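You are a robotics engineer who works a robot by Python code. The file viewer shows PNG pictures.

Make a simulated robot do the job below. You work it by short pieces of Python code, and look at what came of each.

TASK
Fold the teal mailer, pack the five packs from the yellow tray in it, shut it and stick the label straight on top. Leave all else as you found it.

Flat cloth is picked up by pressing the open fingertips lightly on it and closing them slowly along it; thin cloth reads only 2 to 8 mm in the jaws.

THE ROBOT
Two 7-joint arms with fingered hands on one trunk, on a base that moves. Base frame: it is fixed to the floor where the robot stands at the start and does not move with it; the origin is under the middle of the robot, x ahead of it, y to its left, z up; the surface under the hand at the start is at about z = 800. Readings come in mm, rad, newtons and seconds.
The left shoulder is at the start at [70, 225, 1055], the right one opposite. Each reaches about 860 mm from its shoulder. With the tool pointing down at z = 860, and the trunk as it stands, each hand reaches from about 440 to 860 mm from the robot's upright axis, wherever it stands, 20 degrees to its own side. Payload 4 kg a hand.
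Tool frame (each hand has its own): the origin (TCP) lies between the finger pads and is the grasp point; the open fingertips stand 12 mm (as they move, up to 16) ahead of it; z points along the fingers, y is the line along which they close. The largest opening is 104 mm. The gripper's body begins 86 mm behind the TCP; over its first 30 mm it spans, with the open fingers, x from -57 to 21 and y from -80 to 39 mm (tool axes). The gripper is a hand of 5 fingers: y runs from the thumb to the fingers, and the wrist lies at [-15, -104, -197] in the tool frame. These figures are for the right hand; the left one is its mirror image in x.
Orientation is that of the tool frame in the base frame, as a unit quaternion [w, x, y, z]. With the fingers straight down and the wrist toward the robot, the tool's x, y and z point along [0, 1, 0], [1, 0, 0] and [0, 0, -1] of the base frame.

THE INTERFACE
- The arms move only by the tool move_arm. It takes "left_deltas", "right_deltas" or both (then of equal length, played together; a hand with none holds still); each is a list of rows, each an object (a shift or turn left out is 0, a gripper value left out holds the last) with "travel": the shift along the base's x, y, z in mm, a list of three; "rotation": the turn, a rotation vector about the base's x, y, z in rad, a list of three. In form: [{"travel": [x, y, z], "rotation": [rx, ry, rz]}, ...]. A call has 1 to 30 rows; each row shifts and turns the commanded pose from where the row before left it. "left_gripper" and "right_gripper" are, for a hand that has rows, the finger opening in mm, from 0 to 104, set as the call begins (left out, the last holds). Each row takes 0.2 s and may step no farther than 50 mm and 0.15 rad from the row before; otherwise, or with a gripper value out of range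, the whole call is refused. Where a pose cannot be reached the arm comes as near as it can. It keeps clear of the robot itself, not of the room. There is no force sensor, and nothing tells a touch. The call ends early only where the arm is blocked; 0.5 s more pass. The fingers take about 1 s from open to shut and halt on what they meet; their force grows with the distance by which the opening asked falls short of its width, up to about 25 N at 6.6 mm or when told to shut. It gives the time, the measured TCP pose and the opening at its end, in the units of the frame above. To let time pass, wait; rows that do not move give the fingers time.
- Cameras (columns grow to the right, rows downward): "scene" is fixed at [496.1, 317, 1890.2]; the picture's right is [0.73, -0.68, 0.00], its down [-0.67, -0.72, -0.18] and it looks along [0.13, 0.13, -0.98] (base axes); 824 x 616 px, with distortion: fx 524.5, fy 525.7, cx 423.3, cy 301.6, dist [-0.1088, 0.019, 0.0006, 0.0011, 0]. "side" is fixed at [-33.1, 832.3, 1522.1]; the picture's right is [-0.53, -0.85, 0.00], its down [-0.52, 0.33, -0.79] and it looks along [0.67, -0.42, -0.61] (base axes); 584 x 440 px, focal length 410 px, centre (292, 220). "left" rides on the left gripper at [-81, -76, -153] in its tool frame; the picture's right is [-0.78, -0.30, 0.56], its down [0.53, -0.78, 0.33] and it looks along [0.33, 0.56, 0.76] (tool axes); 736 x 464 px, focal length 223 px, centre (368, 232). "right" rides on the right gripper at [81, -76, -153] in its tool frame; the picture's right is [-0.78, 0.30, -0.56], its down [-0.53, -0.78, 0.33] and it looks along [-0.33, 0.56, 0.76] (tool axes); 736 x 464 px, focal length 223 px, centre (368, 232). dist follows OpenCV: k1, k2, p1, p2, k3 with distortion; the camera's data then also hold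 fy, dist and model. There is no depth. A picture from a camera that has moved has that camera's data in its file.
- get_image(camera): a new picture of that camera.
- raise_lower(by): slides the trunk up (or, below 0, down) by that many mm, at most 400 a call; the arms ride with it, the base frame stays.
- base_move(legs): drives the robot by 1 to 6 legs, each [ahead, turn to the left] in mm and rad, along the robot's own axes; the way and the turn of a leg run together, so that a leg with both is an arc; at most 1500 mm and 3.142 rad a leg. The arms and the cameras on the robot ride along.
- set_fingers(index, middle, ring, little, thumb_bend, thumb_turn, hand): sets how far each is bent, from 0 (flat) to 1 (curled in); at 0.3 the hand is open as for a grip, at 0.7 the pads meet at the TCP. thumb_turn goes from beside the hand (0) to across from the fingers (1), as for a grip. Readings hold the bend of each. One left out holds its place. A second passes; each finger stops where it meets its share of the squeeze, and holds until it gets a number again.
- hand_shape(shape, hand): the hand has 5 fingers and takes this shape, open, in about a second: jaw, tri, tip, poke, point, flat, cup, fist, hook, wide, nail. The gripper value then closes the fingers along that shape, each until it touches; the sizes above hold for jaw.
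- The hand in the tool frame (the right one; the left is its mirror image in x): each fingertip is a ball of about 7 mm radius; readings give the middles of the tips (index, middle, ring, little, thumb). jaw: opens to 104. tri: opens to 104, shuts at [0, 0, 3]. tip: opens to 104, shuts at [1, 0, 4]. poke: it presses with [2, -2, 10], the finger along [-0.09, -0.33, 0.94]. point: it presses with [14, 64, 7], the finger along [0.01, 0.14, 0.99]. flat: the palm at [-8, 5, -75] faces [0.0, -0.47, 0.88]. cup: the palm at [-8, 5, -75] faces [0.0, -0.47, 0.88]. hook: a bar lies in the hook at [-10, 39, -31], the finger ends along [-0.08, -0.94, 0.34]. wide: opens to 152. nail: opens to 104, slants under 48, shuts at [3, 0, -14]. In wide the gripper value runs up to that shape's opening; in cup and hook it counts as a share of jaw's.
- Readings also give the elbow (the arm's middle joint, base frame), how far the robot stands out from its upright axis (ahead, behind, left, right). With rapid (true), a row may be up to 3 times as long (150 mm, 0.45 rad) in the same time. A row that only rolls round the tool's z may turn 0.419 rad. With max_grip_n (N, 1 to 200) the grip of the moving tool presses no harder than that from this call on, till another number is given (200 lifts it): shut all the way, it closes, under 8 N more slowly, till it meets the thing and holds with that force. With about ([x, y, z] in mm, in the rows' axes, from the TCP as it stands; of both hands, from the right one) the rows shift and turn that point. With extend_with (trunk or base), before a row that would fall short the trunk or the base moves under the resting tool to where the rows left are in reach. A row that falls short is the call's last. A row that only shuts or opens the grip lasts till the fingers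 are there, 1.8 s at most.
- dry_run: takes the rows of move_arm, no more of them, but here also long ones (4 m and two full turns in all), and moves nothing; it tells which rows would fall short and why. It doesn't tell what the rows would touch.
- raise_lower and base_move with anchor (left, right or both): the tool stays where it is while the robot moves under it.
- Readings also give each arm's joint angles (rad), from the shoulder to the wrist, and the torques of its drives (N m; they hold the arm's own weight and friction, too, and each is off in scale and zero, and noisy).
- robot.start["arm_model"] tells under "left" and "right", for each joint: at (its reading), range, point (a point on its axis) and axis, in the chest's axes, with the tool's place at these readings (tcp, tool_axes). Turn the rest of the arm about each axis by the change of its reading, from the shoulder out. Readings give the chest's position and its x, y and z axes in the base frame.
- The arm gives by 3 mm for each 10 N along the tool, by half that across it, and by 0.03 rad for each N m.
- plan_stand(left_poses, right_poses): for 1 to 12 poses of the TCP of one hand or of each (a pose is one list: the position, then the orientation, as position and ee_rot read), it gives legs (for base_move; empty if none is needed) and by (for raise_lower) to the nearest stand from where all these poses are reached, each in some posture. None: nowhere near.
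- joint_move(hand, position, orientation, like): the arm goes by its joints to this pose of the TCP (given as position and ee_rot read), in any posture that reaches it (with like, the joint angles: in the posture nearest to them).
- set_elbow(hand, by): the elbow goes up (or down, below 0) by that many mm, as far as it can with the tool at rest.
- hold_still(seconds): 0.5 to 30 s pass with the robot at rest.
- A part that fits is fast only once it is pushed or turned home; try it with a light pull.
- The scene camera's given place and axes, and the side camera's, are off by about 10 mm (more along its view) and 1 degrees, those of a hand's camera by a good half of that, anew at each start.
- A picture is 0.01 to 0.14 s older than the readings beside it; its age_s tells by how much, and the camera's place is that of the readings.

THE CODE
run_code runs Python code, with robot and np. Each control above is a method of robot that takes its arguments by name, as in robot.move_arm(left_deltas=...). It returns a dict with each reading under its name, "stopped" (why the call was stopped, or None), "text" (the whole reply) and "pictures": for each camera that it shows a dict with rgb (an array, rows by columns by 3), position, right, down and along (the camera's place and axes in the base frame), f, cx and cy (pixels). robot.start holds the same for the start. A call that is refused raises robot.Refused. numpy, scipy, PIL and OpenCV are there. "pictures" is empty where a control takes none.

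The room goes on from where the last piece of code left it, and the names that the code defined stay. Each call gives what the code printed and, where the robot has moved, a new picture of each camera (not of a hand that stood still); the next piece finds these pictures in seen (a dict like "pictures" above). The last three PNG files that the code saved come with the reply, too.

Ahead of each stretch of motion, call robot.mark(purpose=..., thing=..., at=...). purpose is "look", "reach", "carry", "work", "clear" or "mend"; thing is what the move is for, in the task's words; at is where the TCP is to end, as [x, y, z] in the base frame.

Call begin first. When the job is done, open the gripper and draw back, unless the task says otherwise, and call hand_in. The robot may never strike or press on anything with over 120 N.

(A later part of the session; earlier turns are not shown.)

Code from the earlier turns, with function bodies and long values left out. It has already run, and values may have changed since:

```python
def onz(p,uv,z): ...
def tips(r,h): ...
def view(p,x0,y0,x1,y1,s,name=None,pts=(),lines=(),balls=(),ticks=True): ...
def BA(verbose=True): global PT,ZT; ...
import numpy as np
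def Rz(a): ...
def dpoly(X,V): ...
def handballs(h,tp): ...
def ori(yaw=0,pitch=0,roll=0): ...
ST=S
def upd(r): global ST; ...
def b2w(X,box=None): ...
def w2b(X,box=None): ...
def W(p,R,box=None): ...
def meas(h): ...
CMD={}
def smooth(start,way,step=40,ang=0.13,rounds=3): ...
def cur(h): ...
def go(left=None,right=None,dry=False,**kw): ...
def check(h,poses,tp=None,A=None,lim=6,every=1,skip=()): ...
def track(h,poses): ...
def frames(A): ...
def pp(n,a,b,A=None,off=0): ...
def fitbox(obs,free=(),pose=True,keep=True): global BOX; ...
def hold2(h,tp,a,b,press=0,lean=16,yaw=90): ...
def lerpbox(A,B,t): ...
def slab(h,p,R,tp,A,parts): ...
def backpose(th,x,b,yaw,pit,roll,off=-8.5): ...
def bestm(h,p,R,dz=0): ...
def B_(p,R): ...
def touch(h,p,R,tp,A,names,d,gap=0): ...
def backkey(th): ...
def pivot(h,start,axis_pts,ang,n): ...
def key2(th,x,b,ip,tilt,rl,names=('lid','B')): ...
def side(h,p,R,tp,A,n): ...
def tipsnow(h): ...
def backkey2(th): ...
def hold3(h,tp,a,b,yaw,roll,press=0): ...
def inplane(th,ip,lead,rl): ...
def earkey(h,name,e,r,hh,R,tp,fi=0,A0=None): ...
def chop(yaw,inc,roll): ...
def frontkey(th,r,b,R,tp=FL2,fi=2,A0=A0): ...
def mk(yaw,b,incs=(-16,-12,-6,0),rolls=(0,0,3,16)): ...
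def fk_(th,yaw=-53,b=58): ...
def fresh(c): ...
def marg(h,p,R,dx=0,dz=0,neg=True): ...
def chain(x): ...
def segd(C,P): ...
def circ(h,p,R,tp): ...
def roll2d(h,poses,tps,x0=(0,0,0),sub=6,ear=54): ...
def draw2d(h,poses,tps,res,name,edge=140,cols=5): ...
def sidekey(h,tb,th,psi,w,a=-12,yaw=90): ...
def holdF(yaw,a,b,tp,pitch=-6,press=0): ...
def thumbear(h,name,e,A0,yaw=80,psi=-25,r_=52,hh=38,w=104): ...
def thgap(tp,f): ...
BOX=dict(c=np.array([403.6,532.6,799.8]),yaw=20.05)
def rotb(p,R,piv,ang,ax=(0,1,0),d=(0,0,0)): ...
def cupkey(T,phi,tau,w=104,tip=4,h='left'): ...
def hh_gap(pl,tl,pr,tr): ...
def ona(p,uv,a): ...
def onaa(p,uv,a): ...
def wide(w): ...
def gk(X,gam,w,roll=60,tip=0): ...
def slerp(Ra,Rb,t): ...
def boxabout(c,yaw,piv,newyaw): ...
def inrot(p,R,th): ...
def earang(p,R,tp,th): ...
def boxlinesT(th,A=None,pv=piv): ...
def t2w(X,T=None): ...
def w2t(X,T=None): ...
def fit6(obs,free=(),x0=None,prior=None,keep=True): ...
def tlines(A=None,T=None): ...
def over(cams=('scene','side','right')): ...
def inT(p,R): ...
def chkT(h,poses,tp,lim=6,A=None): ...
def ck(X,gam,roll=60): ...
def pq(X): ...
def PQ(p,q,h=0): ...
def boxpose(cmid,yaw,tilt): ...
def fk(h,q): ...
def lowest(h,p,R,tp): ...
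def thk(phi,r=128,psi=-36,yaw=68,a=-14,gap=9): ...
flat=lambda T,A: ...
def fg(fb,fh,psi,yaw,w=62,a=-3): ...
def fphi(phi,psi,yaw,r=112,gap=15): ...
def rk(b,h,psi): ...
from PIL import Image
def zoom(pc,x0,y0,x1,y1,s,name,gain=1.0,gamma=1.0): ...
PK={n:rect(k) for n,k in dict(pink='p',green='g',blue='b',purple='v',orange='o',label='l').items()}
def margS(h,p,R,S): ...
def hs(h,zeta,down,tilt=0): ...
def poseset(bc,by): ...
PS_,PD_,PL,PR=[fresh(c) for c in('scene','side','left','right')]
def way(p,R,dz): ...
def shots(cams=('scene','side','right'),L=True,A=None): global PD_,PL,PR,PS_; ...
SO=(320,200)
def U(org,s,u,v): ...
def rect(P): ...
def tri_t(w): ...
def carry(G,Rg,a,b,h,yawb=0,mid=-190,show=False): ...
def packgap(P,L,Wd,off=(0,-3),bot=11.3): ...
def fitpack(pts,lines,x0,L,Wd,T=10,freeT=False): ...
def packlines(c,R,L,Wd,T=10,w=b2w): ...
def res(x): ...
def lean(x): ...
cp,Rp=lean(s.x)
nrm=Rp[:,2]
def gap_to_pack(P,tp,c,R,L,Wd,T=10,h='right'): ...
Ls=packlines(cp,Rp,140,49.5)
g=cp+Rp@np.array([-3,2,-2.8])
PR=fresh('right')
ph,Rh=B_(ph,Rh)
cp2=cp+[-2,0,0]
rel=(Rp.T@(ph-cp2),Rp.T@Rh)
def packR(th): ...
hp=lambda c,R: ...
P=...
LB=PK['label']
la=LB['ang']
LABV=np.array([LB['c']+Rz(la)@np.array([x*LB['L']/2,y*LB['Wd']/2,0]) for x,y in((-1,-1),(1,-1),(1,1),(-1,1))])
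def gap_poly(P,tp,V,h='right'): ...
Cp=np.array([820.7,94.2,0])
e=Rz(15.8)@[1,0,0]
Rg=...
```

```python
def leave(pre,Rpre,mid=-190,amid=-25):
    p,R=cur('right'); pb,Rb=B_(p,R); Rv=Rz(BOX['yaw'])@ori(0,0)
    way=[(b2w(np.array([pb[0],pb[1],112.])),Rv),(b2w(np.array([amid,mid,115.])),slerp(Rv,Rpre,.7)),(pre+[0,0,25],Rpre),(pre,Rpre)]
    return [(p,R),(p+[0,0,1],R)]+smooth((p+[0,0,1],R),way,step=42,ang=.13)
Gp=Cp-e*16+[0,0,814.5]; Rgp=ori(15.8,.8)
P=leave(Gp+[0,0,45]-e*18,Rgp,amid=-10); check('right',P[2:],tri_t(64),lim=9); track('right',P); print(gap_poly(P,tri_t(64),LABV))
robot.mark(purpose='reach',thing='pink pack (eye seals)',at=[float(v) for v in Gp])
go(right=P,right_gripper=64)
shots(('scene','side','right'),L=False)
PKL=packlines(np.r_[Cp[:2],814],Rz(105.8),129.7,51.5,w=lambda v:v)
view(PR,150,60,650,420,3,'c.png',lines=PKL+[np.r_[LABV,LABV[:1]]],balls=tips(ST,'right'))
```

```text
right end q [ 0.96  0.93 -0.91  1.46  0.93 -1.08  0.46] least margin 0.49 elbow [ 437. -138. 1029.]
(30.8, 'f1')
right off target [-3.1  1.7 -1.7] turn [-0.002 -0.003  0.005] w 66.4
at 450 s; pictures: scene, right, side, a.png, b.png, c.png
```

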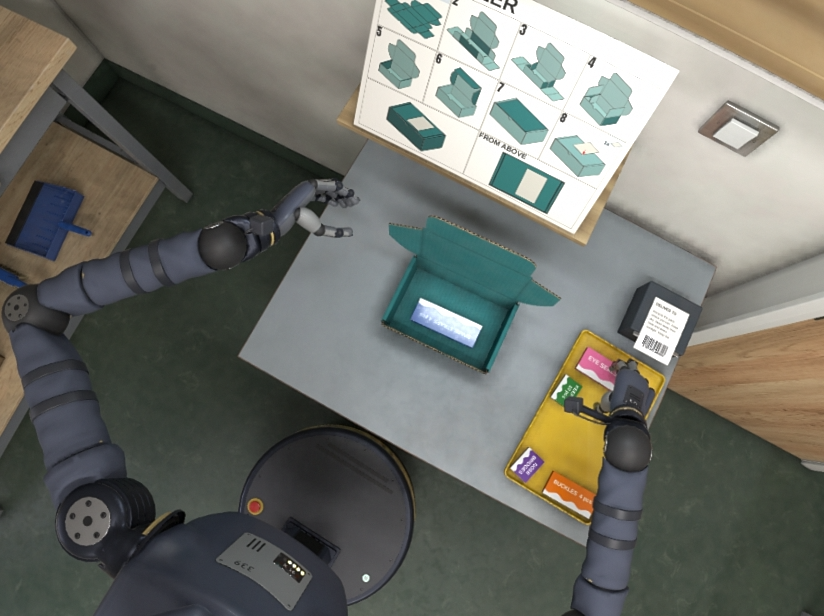

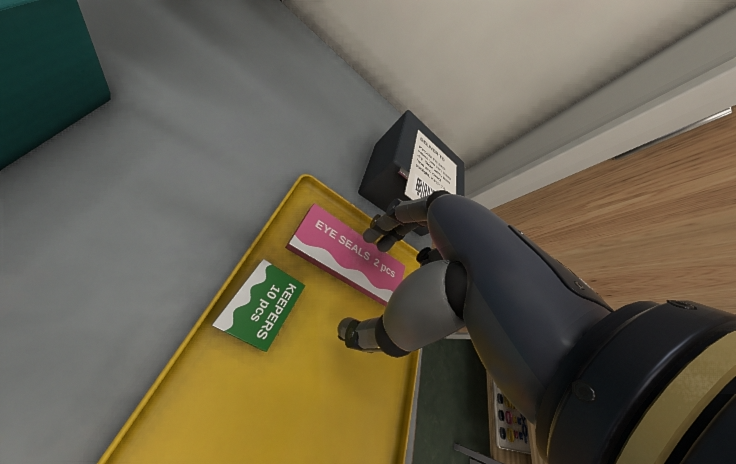

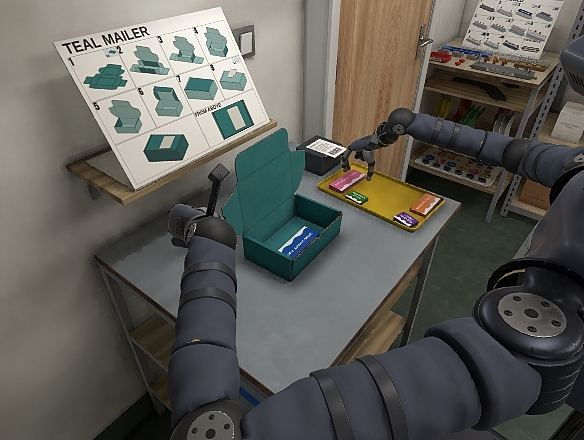

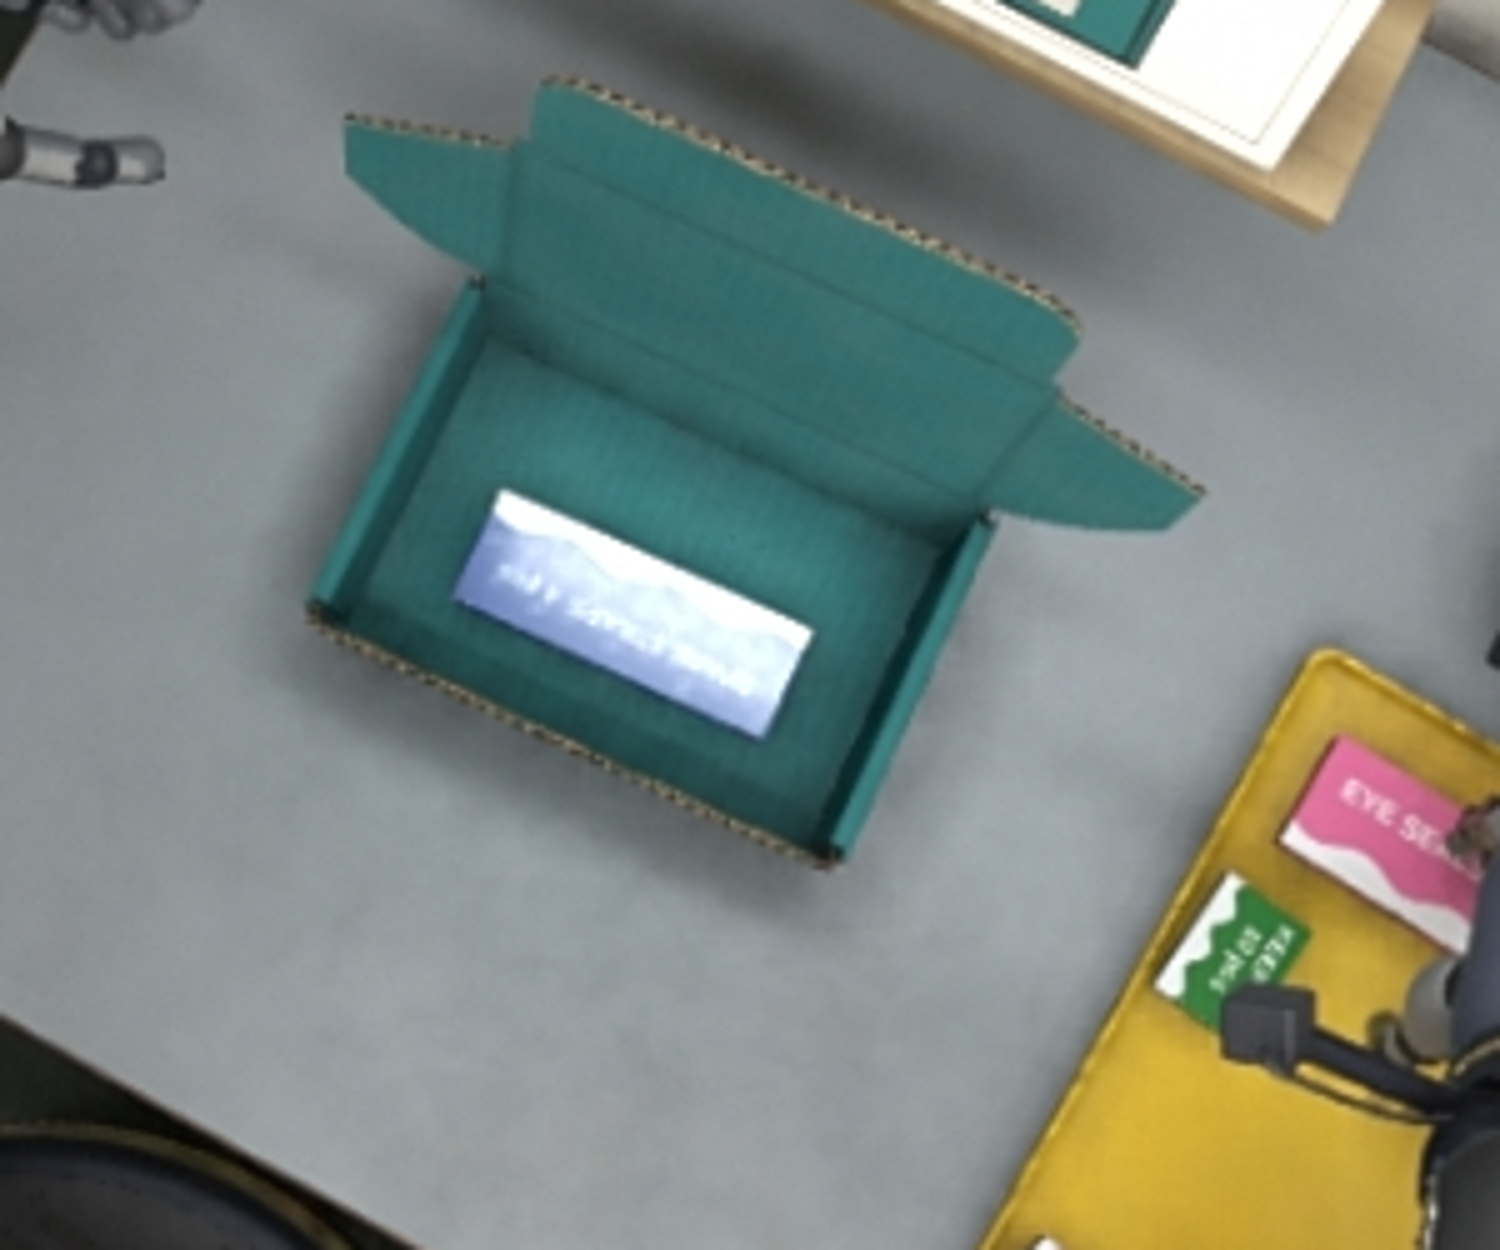

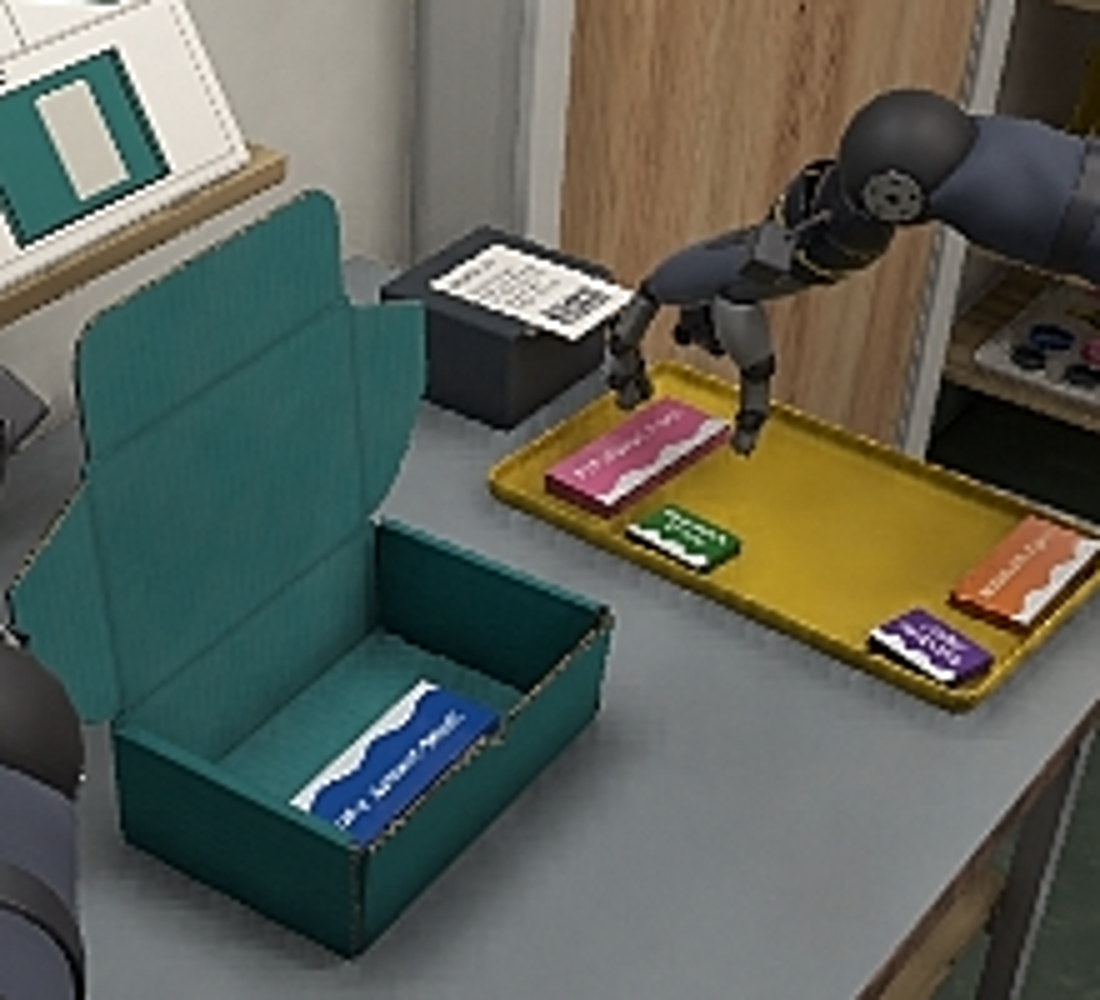

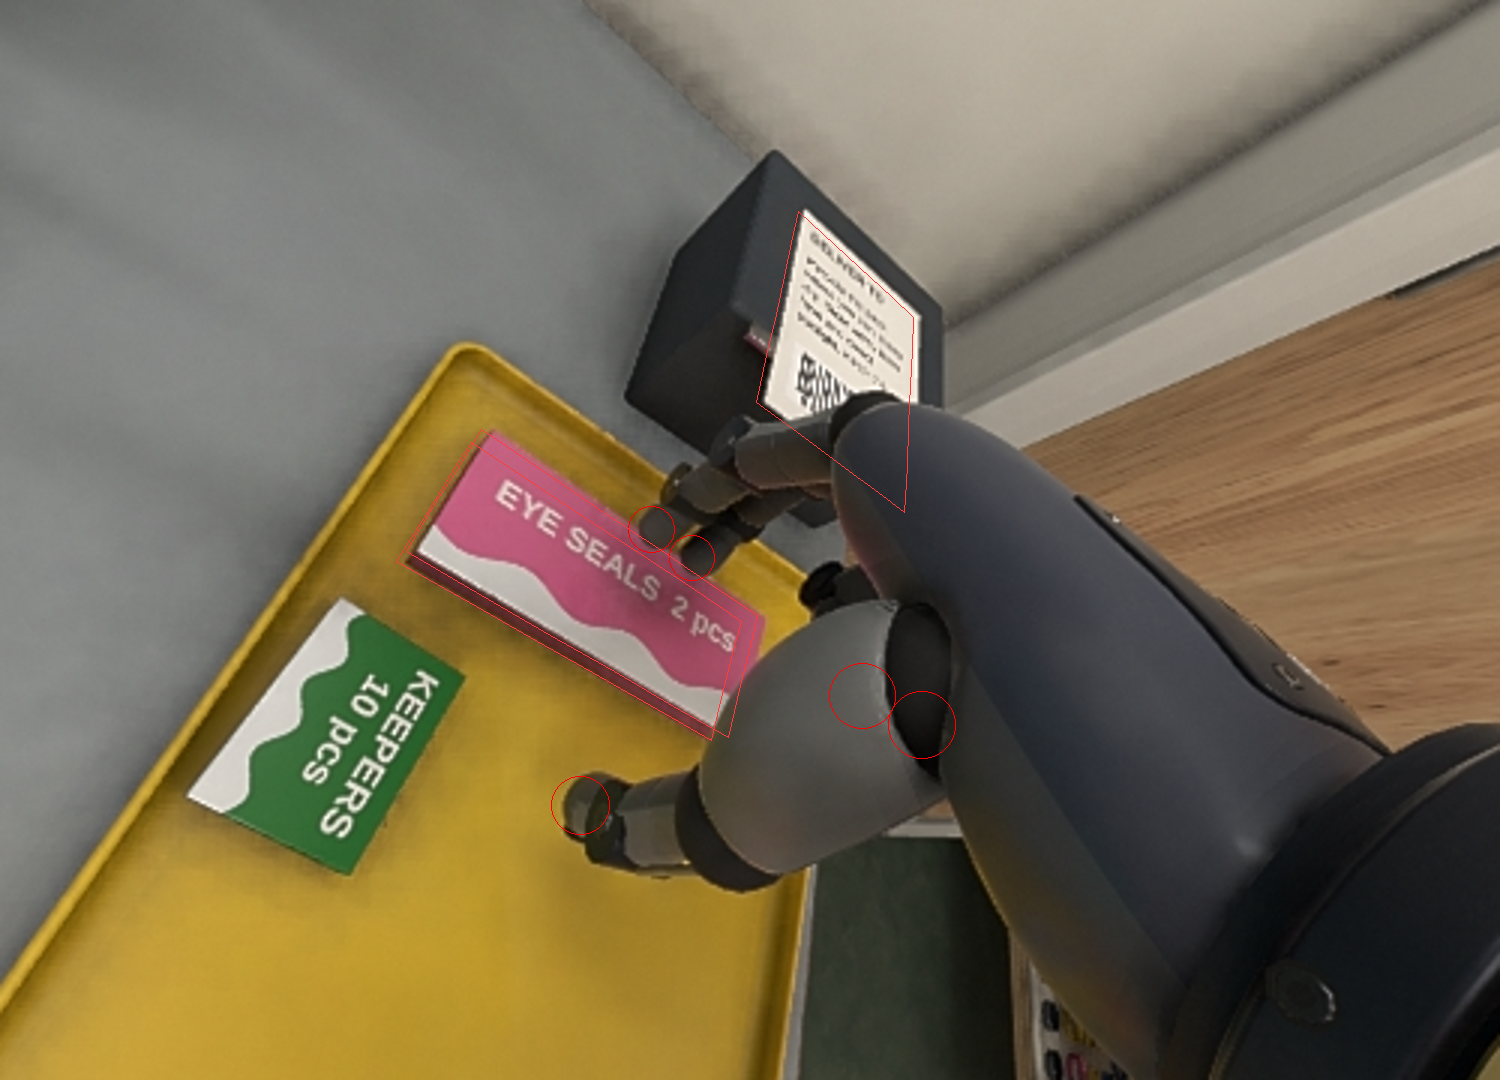

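```python
Gp=Gp+e*1.0
go(right=[(Gp+[0,0,33]-e*13,Rgp),(Gp+[0,0,20]-e*6,Rgp),(Gp+[0,0,10]-e*1.5,Rgp),(Gp+[0,0,3],Rgp),(Gp,Rgp)],right_gripper=96)
print(tips(ST,'right').round(1)[[0,1,4]],ST['right_joint torques'])
PR=fresh('right'); view(PR,230,110,530,380,4,'a.png',balls=tips(ST,'right'))
Gp2=Gp-[0,0,1.5]
go(right=[(Gp-[0,0,.7],Rgp),(Gp2,Rgp),(Gp2,Rgp)],right_gripper=0,max_grip_n=7)
print(ST['time'],ST['right_fingertips'],tips(ST,'right').round(1)[[0,1,4]],ST['right_joint torques'])
PR=fresh('right'); view(PR,230,110,530,380,4,'b.png',balls=tips(ST,'right'))
```

```text
right off target [ 0.   1.4 -0.3] turn [-0.002 -0.003  0.005] w 93.6
[[857.1 115.8 811.3]
 [861.6  99.1 812.2]
 [752.1  75.4 811.6]] [13.02, 6.98, 8.74, 5.2, -0.4, 0.27, 0.1]
right off target [-1.2  0.1  1.8] turn [-0.002 -0.003  0.005] w 72.1
452.3 [[8.7, 42.9, 4.6], [-8.1, 43.1, 3.5], [-24.8, -7.1, -55.4], [-36.4, -9.0, -61.6], [-0.3, -45.8, 3.3]] [[844.  110.5 810.9]
 [848.8  94.4 812. ]
 [761.2  77.2 810.7]] [11.01, 6.04, 6.45, 4.32, -0.49, 0.04, 0.08]
at 452 s; pictures: scene, right, side, a.png, b.png
```

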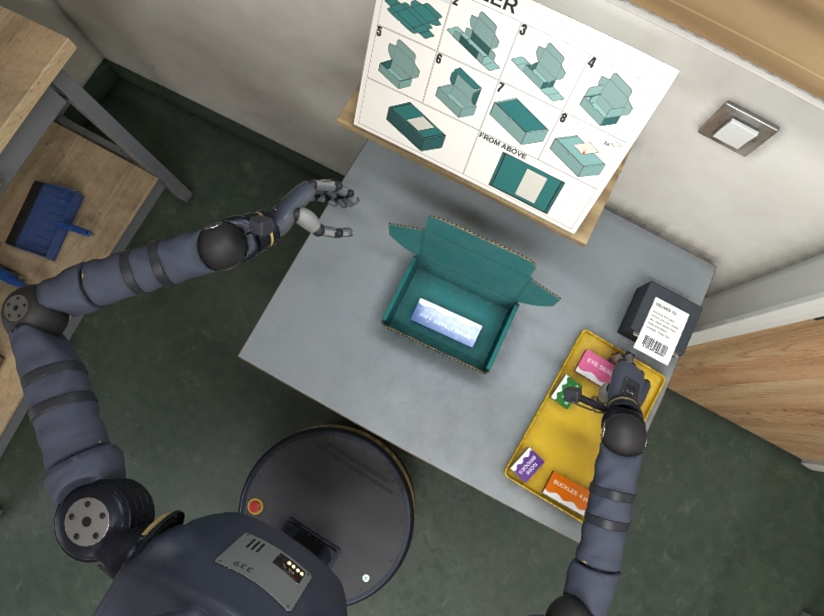

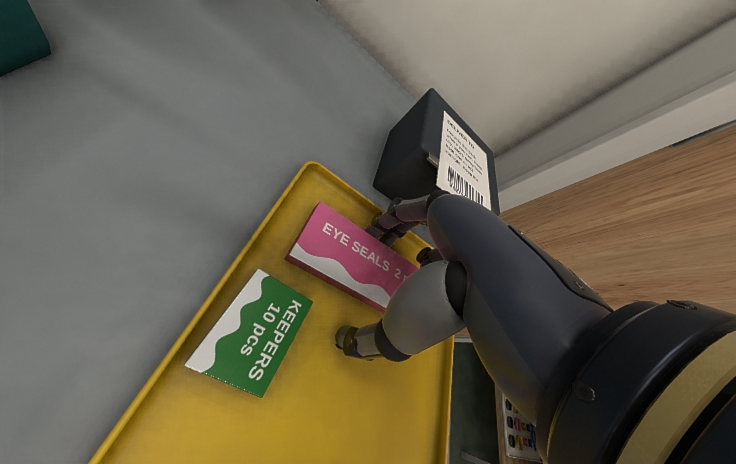

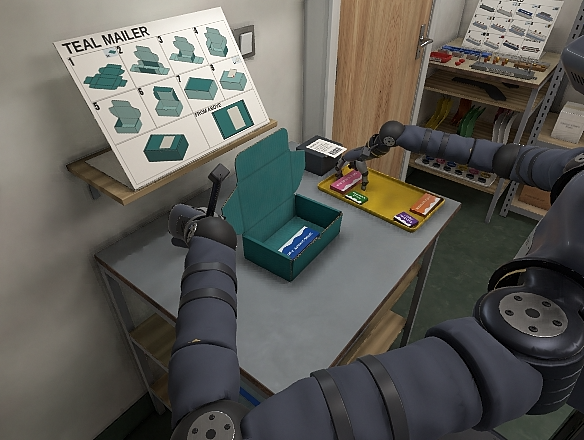

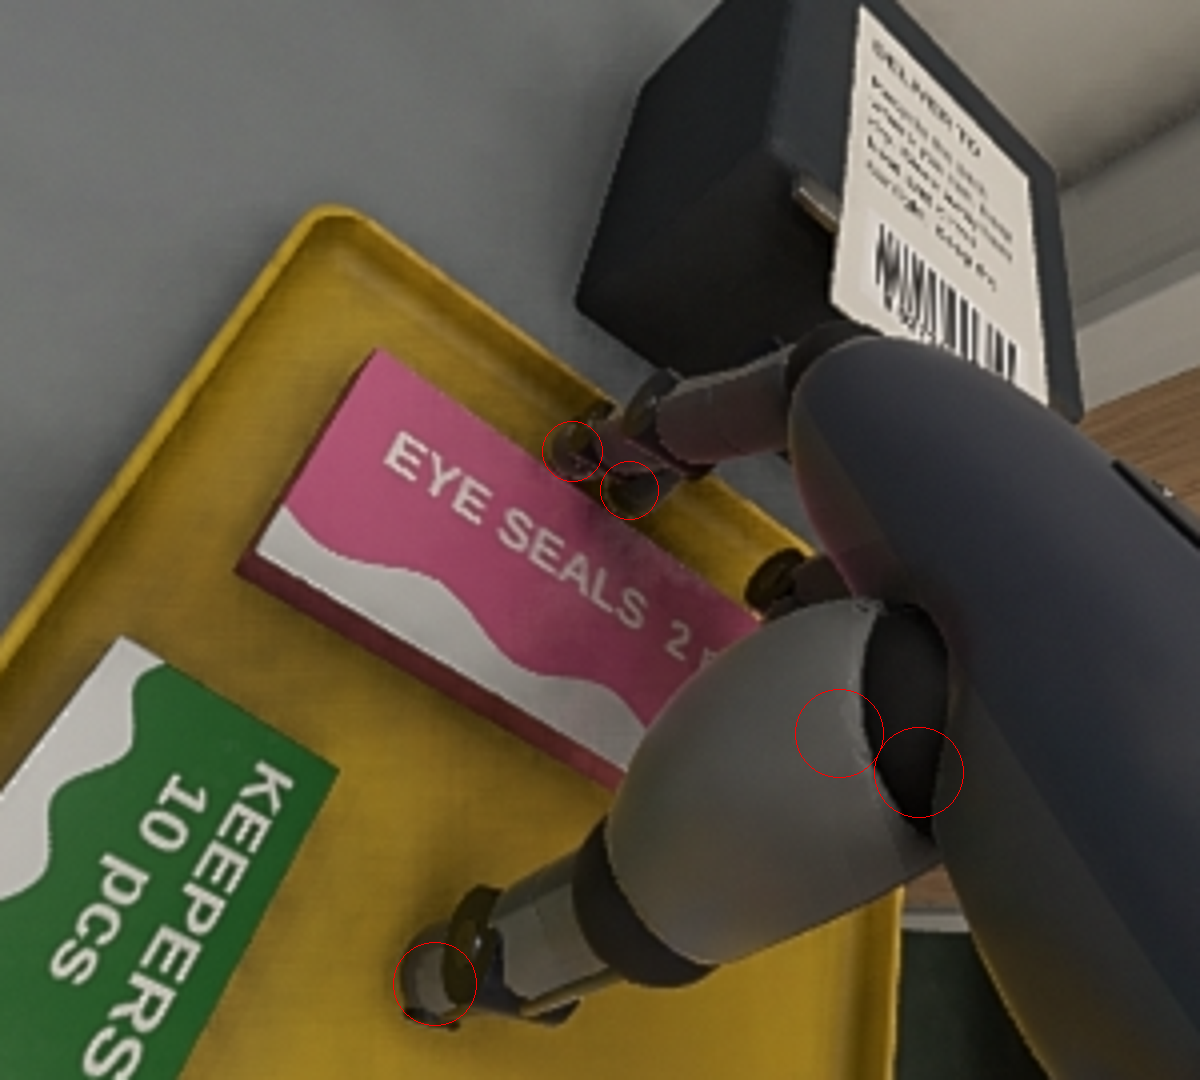

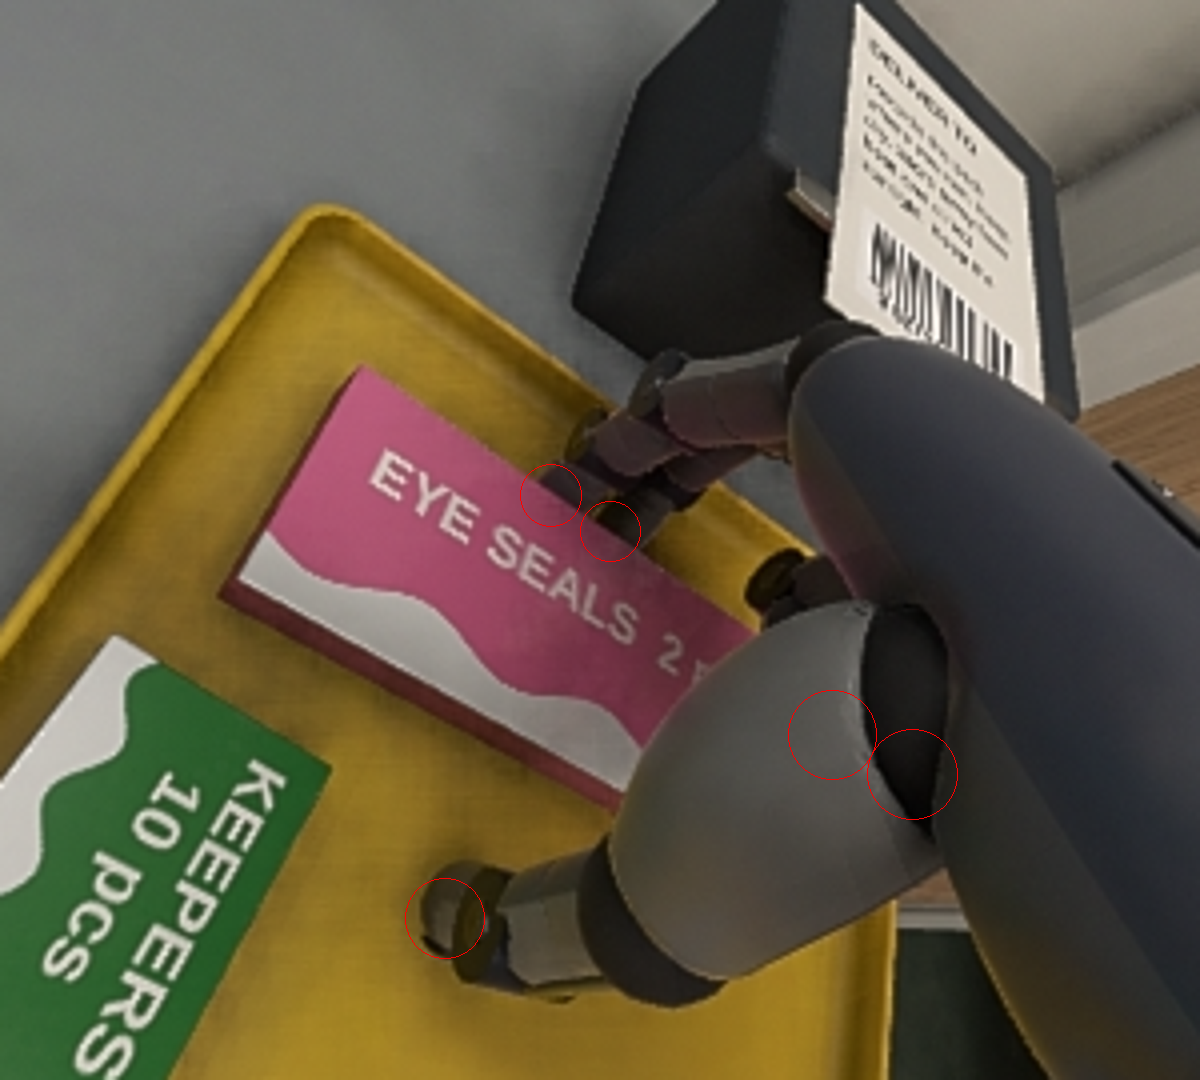

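```python
Gp2=Gp-[0,0,.5]
go(right=[(Gp2,Rgp),(Gp2,Rgp),(Gp2,Rgp)],right_gripper=0,max_grip_n=8)
print(ST['time'],ST['right_fingertips'],tips(ST,'right').round(1)[[0,1,4]],ST['right_joint torques'])
if ST['right_gripper_width']>52:
    upd(robot.hold_still(seconds=1)); print(ST['time'],ST['right_gripper_width'],ST['right_fingertips'],tips(ST,'right').round(1)[[0,1,4]],ST['right_joint torques'])
PR=fresh('right'); view(PR,230,110,530,380,4,'b.png',balls=tips(ST,'right'))
```

```text
right off target [-0.7  1.2  1.7] turn [-0.001  0.001  0.005] w 48.4
453.4 [[7.4, 26.0, 4.1], [-7.9, 26.7, 4.1], [-24.8, -7.1, -55.4], [-36.4, -9.0, -61.6], [-0.1, -38.2, 3.3]] [[828.6 105.6 811.9]
 [833.5  91.1 811.9]
 [769.   80.6 811.9]] [11.55, 6.65, 7.15, 4.95, -0.48, 0.3, 0.08]
at 453 s; pictures: scene, right, side, b.png
```

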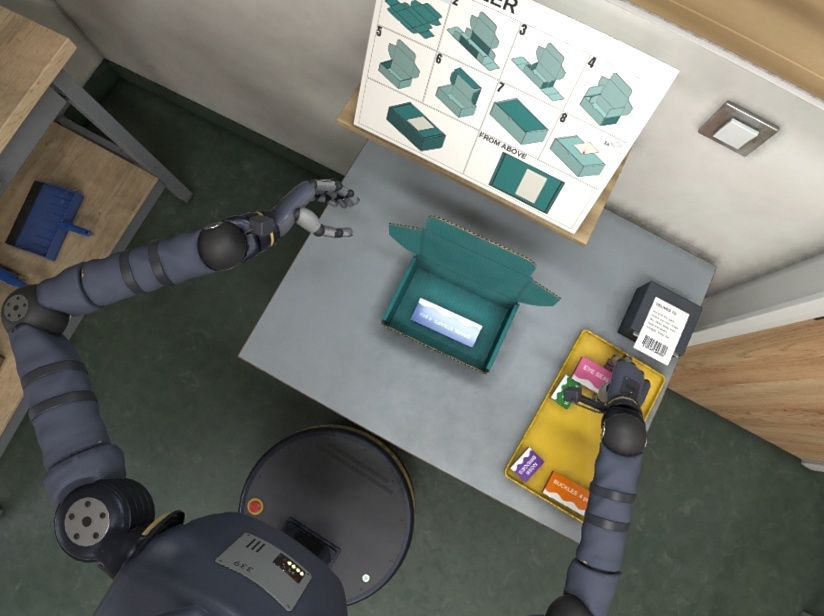

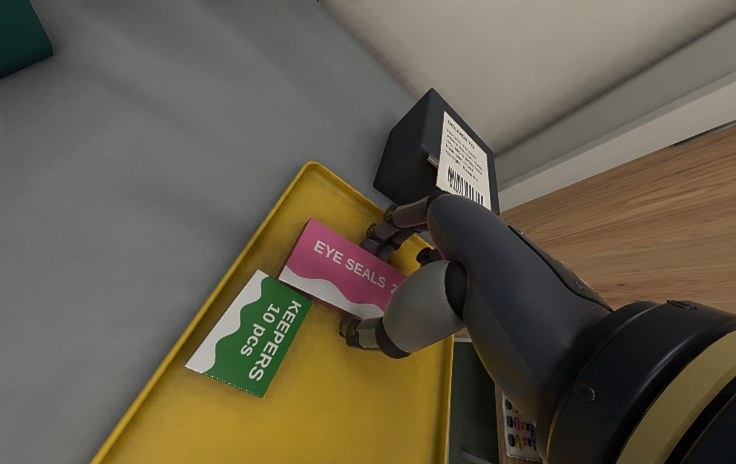

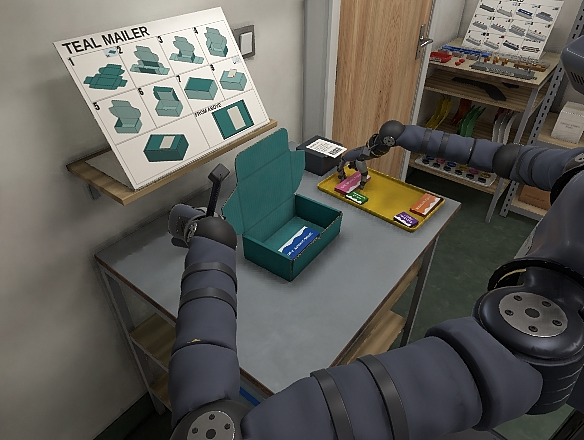

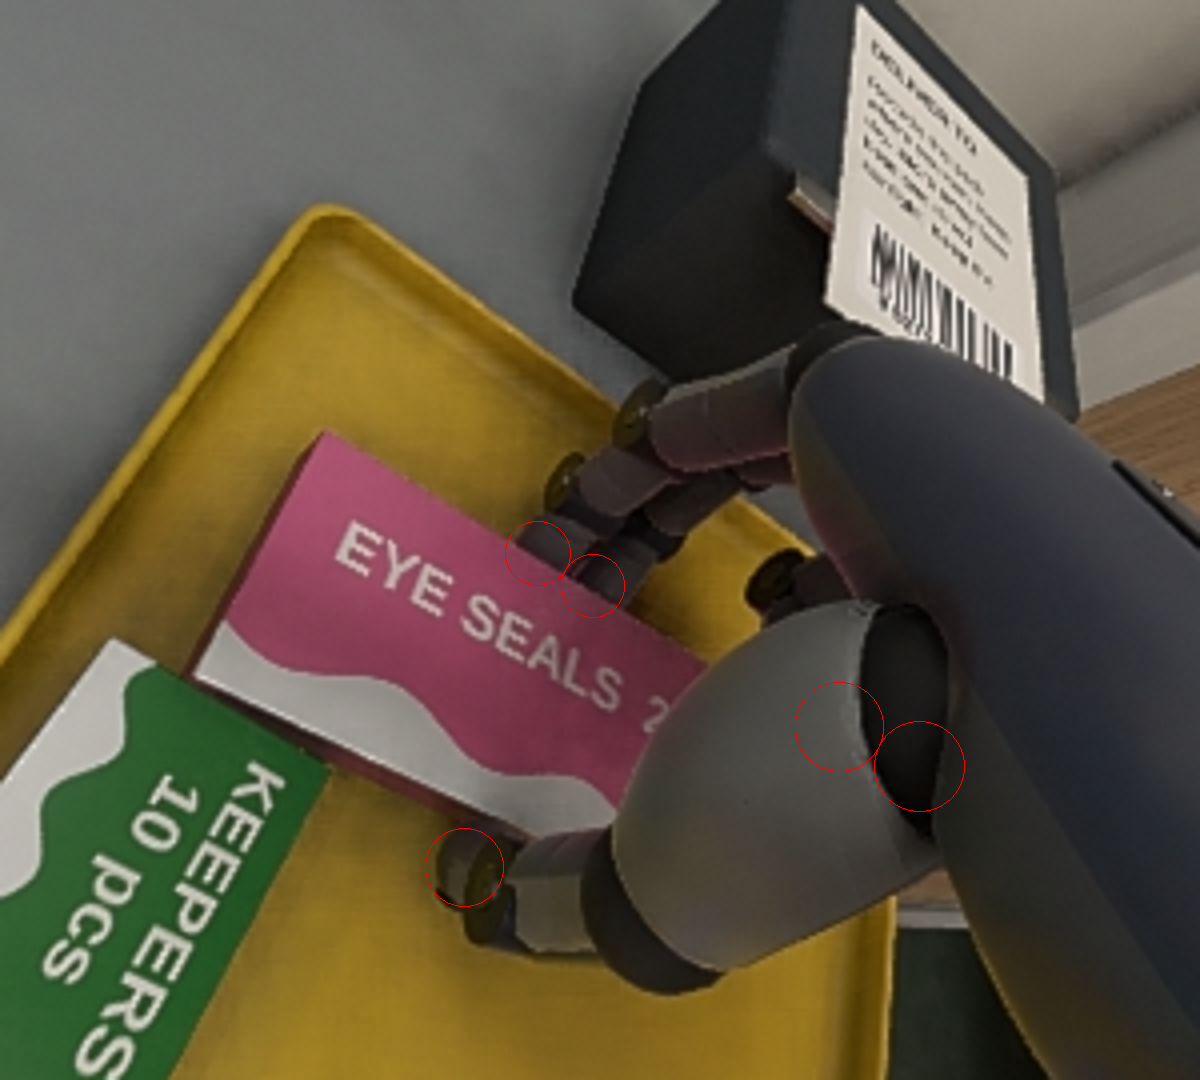

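```python
P0=PR
robot.mark(purpose='carry',thing='pink pack (eye seals)',at=[float(v) for v in b2w(np.array([-8,0,25.]))])
go(right=[(Gp2+[0,0,4],Rgp),(Gp2+[0,0,12],Rgp),(Gp2+[0,0,25]-e*2,Rgp)])
P1=fresh('right'); f1=ST['right_fingertips']; t1=ST['time']
upd(robot.hold_still(seconds=1.0)); P2=fresh('right'); print(t1,f1,ST['time'],ST['right_fingertips'],ST['right_joint torques'])
ims=[view(p,265,200,425,360,4) for p in (P0,P1,P2)]
im=Image.new('RGB',(1920,640)); [im.paste(i,(640*k,0)) for k,i in enumerate(ims)]; im.save('a.png')
```

```text
right off target [-0.5  1.  -1. ] turn [-0.002 -0.003  0.006] w 44.6
454.5 [[8.7, 25.0, 4.6], [-9.1, 26.2, 3.9], [-25.0, -7.0, -61.7], [-36.0, -8.2, -67.8], [0.2, -35.4, 2.9]] 455.5 [[7.4, 26.5, 4.8], [-9.1, 26.2, 3.9], [-25.1, -5.2, -65.2], [-36.7, -5.3, -71.3], [0.2, -35.4, 2.9]] [13.5, 6.78, 9.37, 5.58, -0.46, 0.3, 0.08]
at 455 s; pictures: scene, right, side, a.png
```

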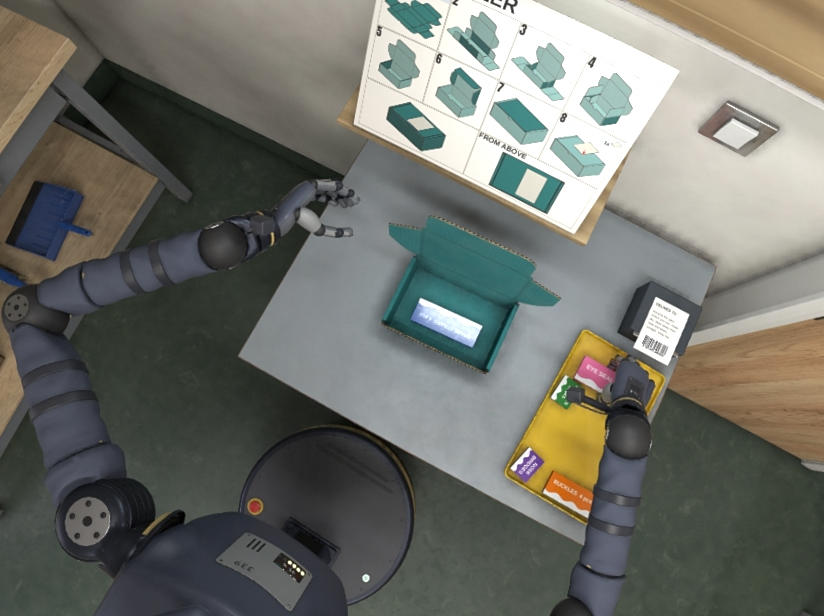

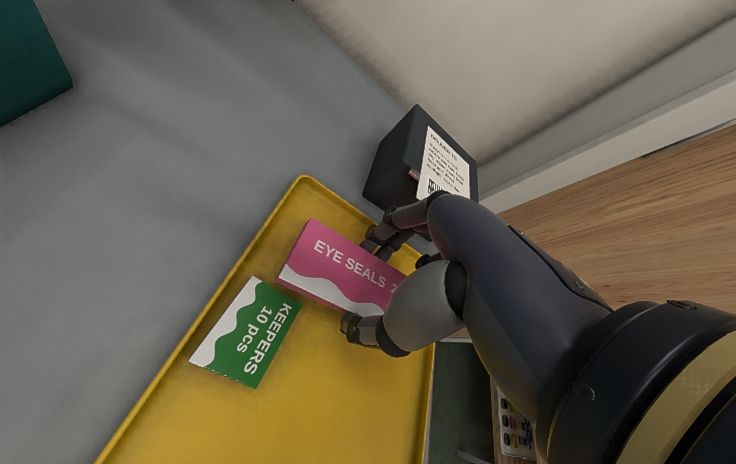

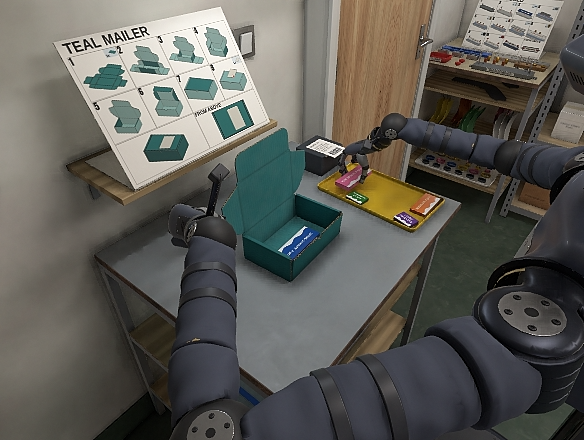

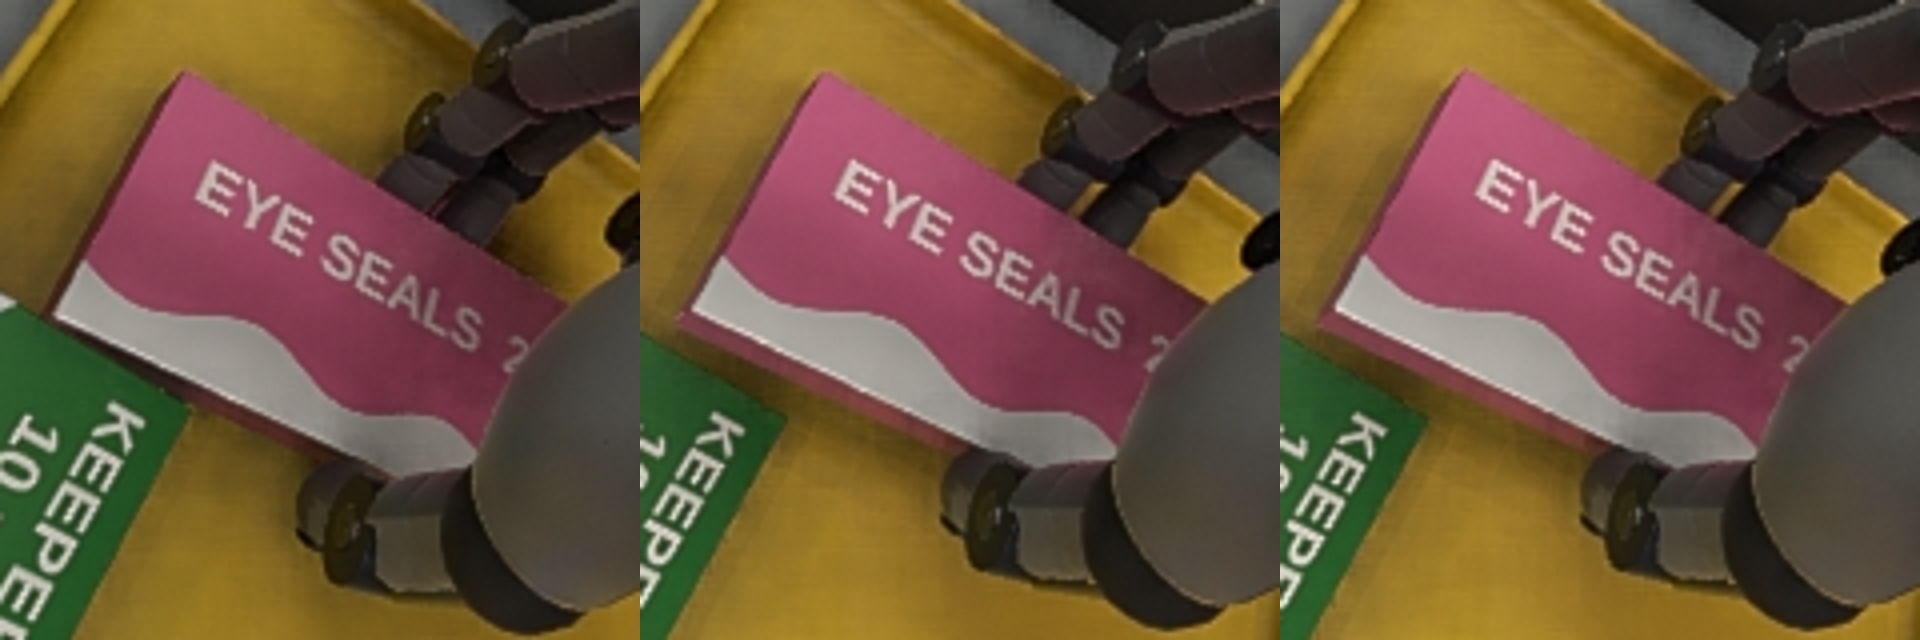

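```python
bl=rect([w2b(np.ravel(onz(PS_,U(SO,5,*p),ZT+13))) for p in [(455,598),(502,487),(815,630),(765,740)]]); print(bl)
def carry2(a,b,h,yawb=0,pitch=.8,mid=-200,H=118,step=30):
    G,Rg=cur('right'); Rb=Rz(BOX['yaw'])@ori(yawb,pitch); Gb=w2b(G)
    way=[(b2w(np.array([Gb[0]-8,Gb[1]+25,H-25.])),slerp(Rg,Rb,.15)),(b2w(np.array([a-8,mid,H])),slerp(Rg,Rb,.8)),(b2w(np.array([a,b,H+4.])),Rb),(b2w(np.array([a,b,h+14.])),Rb)]
    P=smooth((G,Rg),way,step=step,ang=.1)
    P=[((G+P[0][0])/2,slerp(Rg,P[0][1],.5))]+P+[(b2w(np.array([a,b,h+5.])),Rb),(b2w(np.array([a,b,h+1.])),Rb),(b2w(np.array([a,b,h])),Rb)]
    return P
P=carry2(bl[0][0]+4.7,bl[0][1],24.8); check('right',P,tri_t(50),lim=10); track('right',P); print(len(P),packgap(P,130,51,(0,-4.7)),gap_poly(P,tri_t(50),LABV))
go(right=P)
print(ST['right_fingertips'],B_(*meas('right'))[0],ST['right_joint torques'])
shots(('scene','side','right'),L=False)
```

```text
(array([-13. ,   1.6,  13. ]), np.float64(50.0), np.float64(140.2), np.float64(1.2), np.float64(90.3))
right end q [ 1.04  0.36 -1.22  1.58  0.52 -1.35  1.02] least margin 0.5 elbow [487.  42. 986.]
19 (26.124624504904784, 'iR') (16.6, 'f1')
right off target [0.9 2.2 2.3] turn [-0.002 -0.004  0.001] w 43.6
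[[8.2, 24.7, 4.0], [-9.1, 26.2, 3.9], [-25.1, -5.2, -65.2], [-36.7, -5.3, -71.3], [-0.8, -35.9, 2.0]] [-6.60075004  3.25544705 27.1010554 ] [13.18, -0.2, 7.6, 5.97, -0.61, 0.04, 0.09]
at 459 s; pictures: scene, right, side, a.png, b.png, c.png
```

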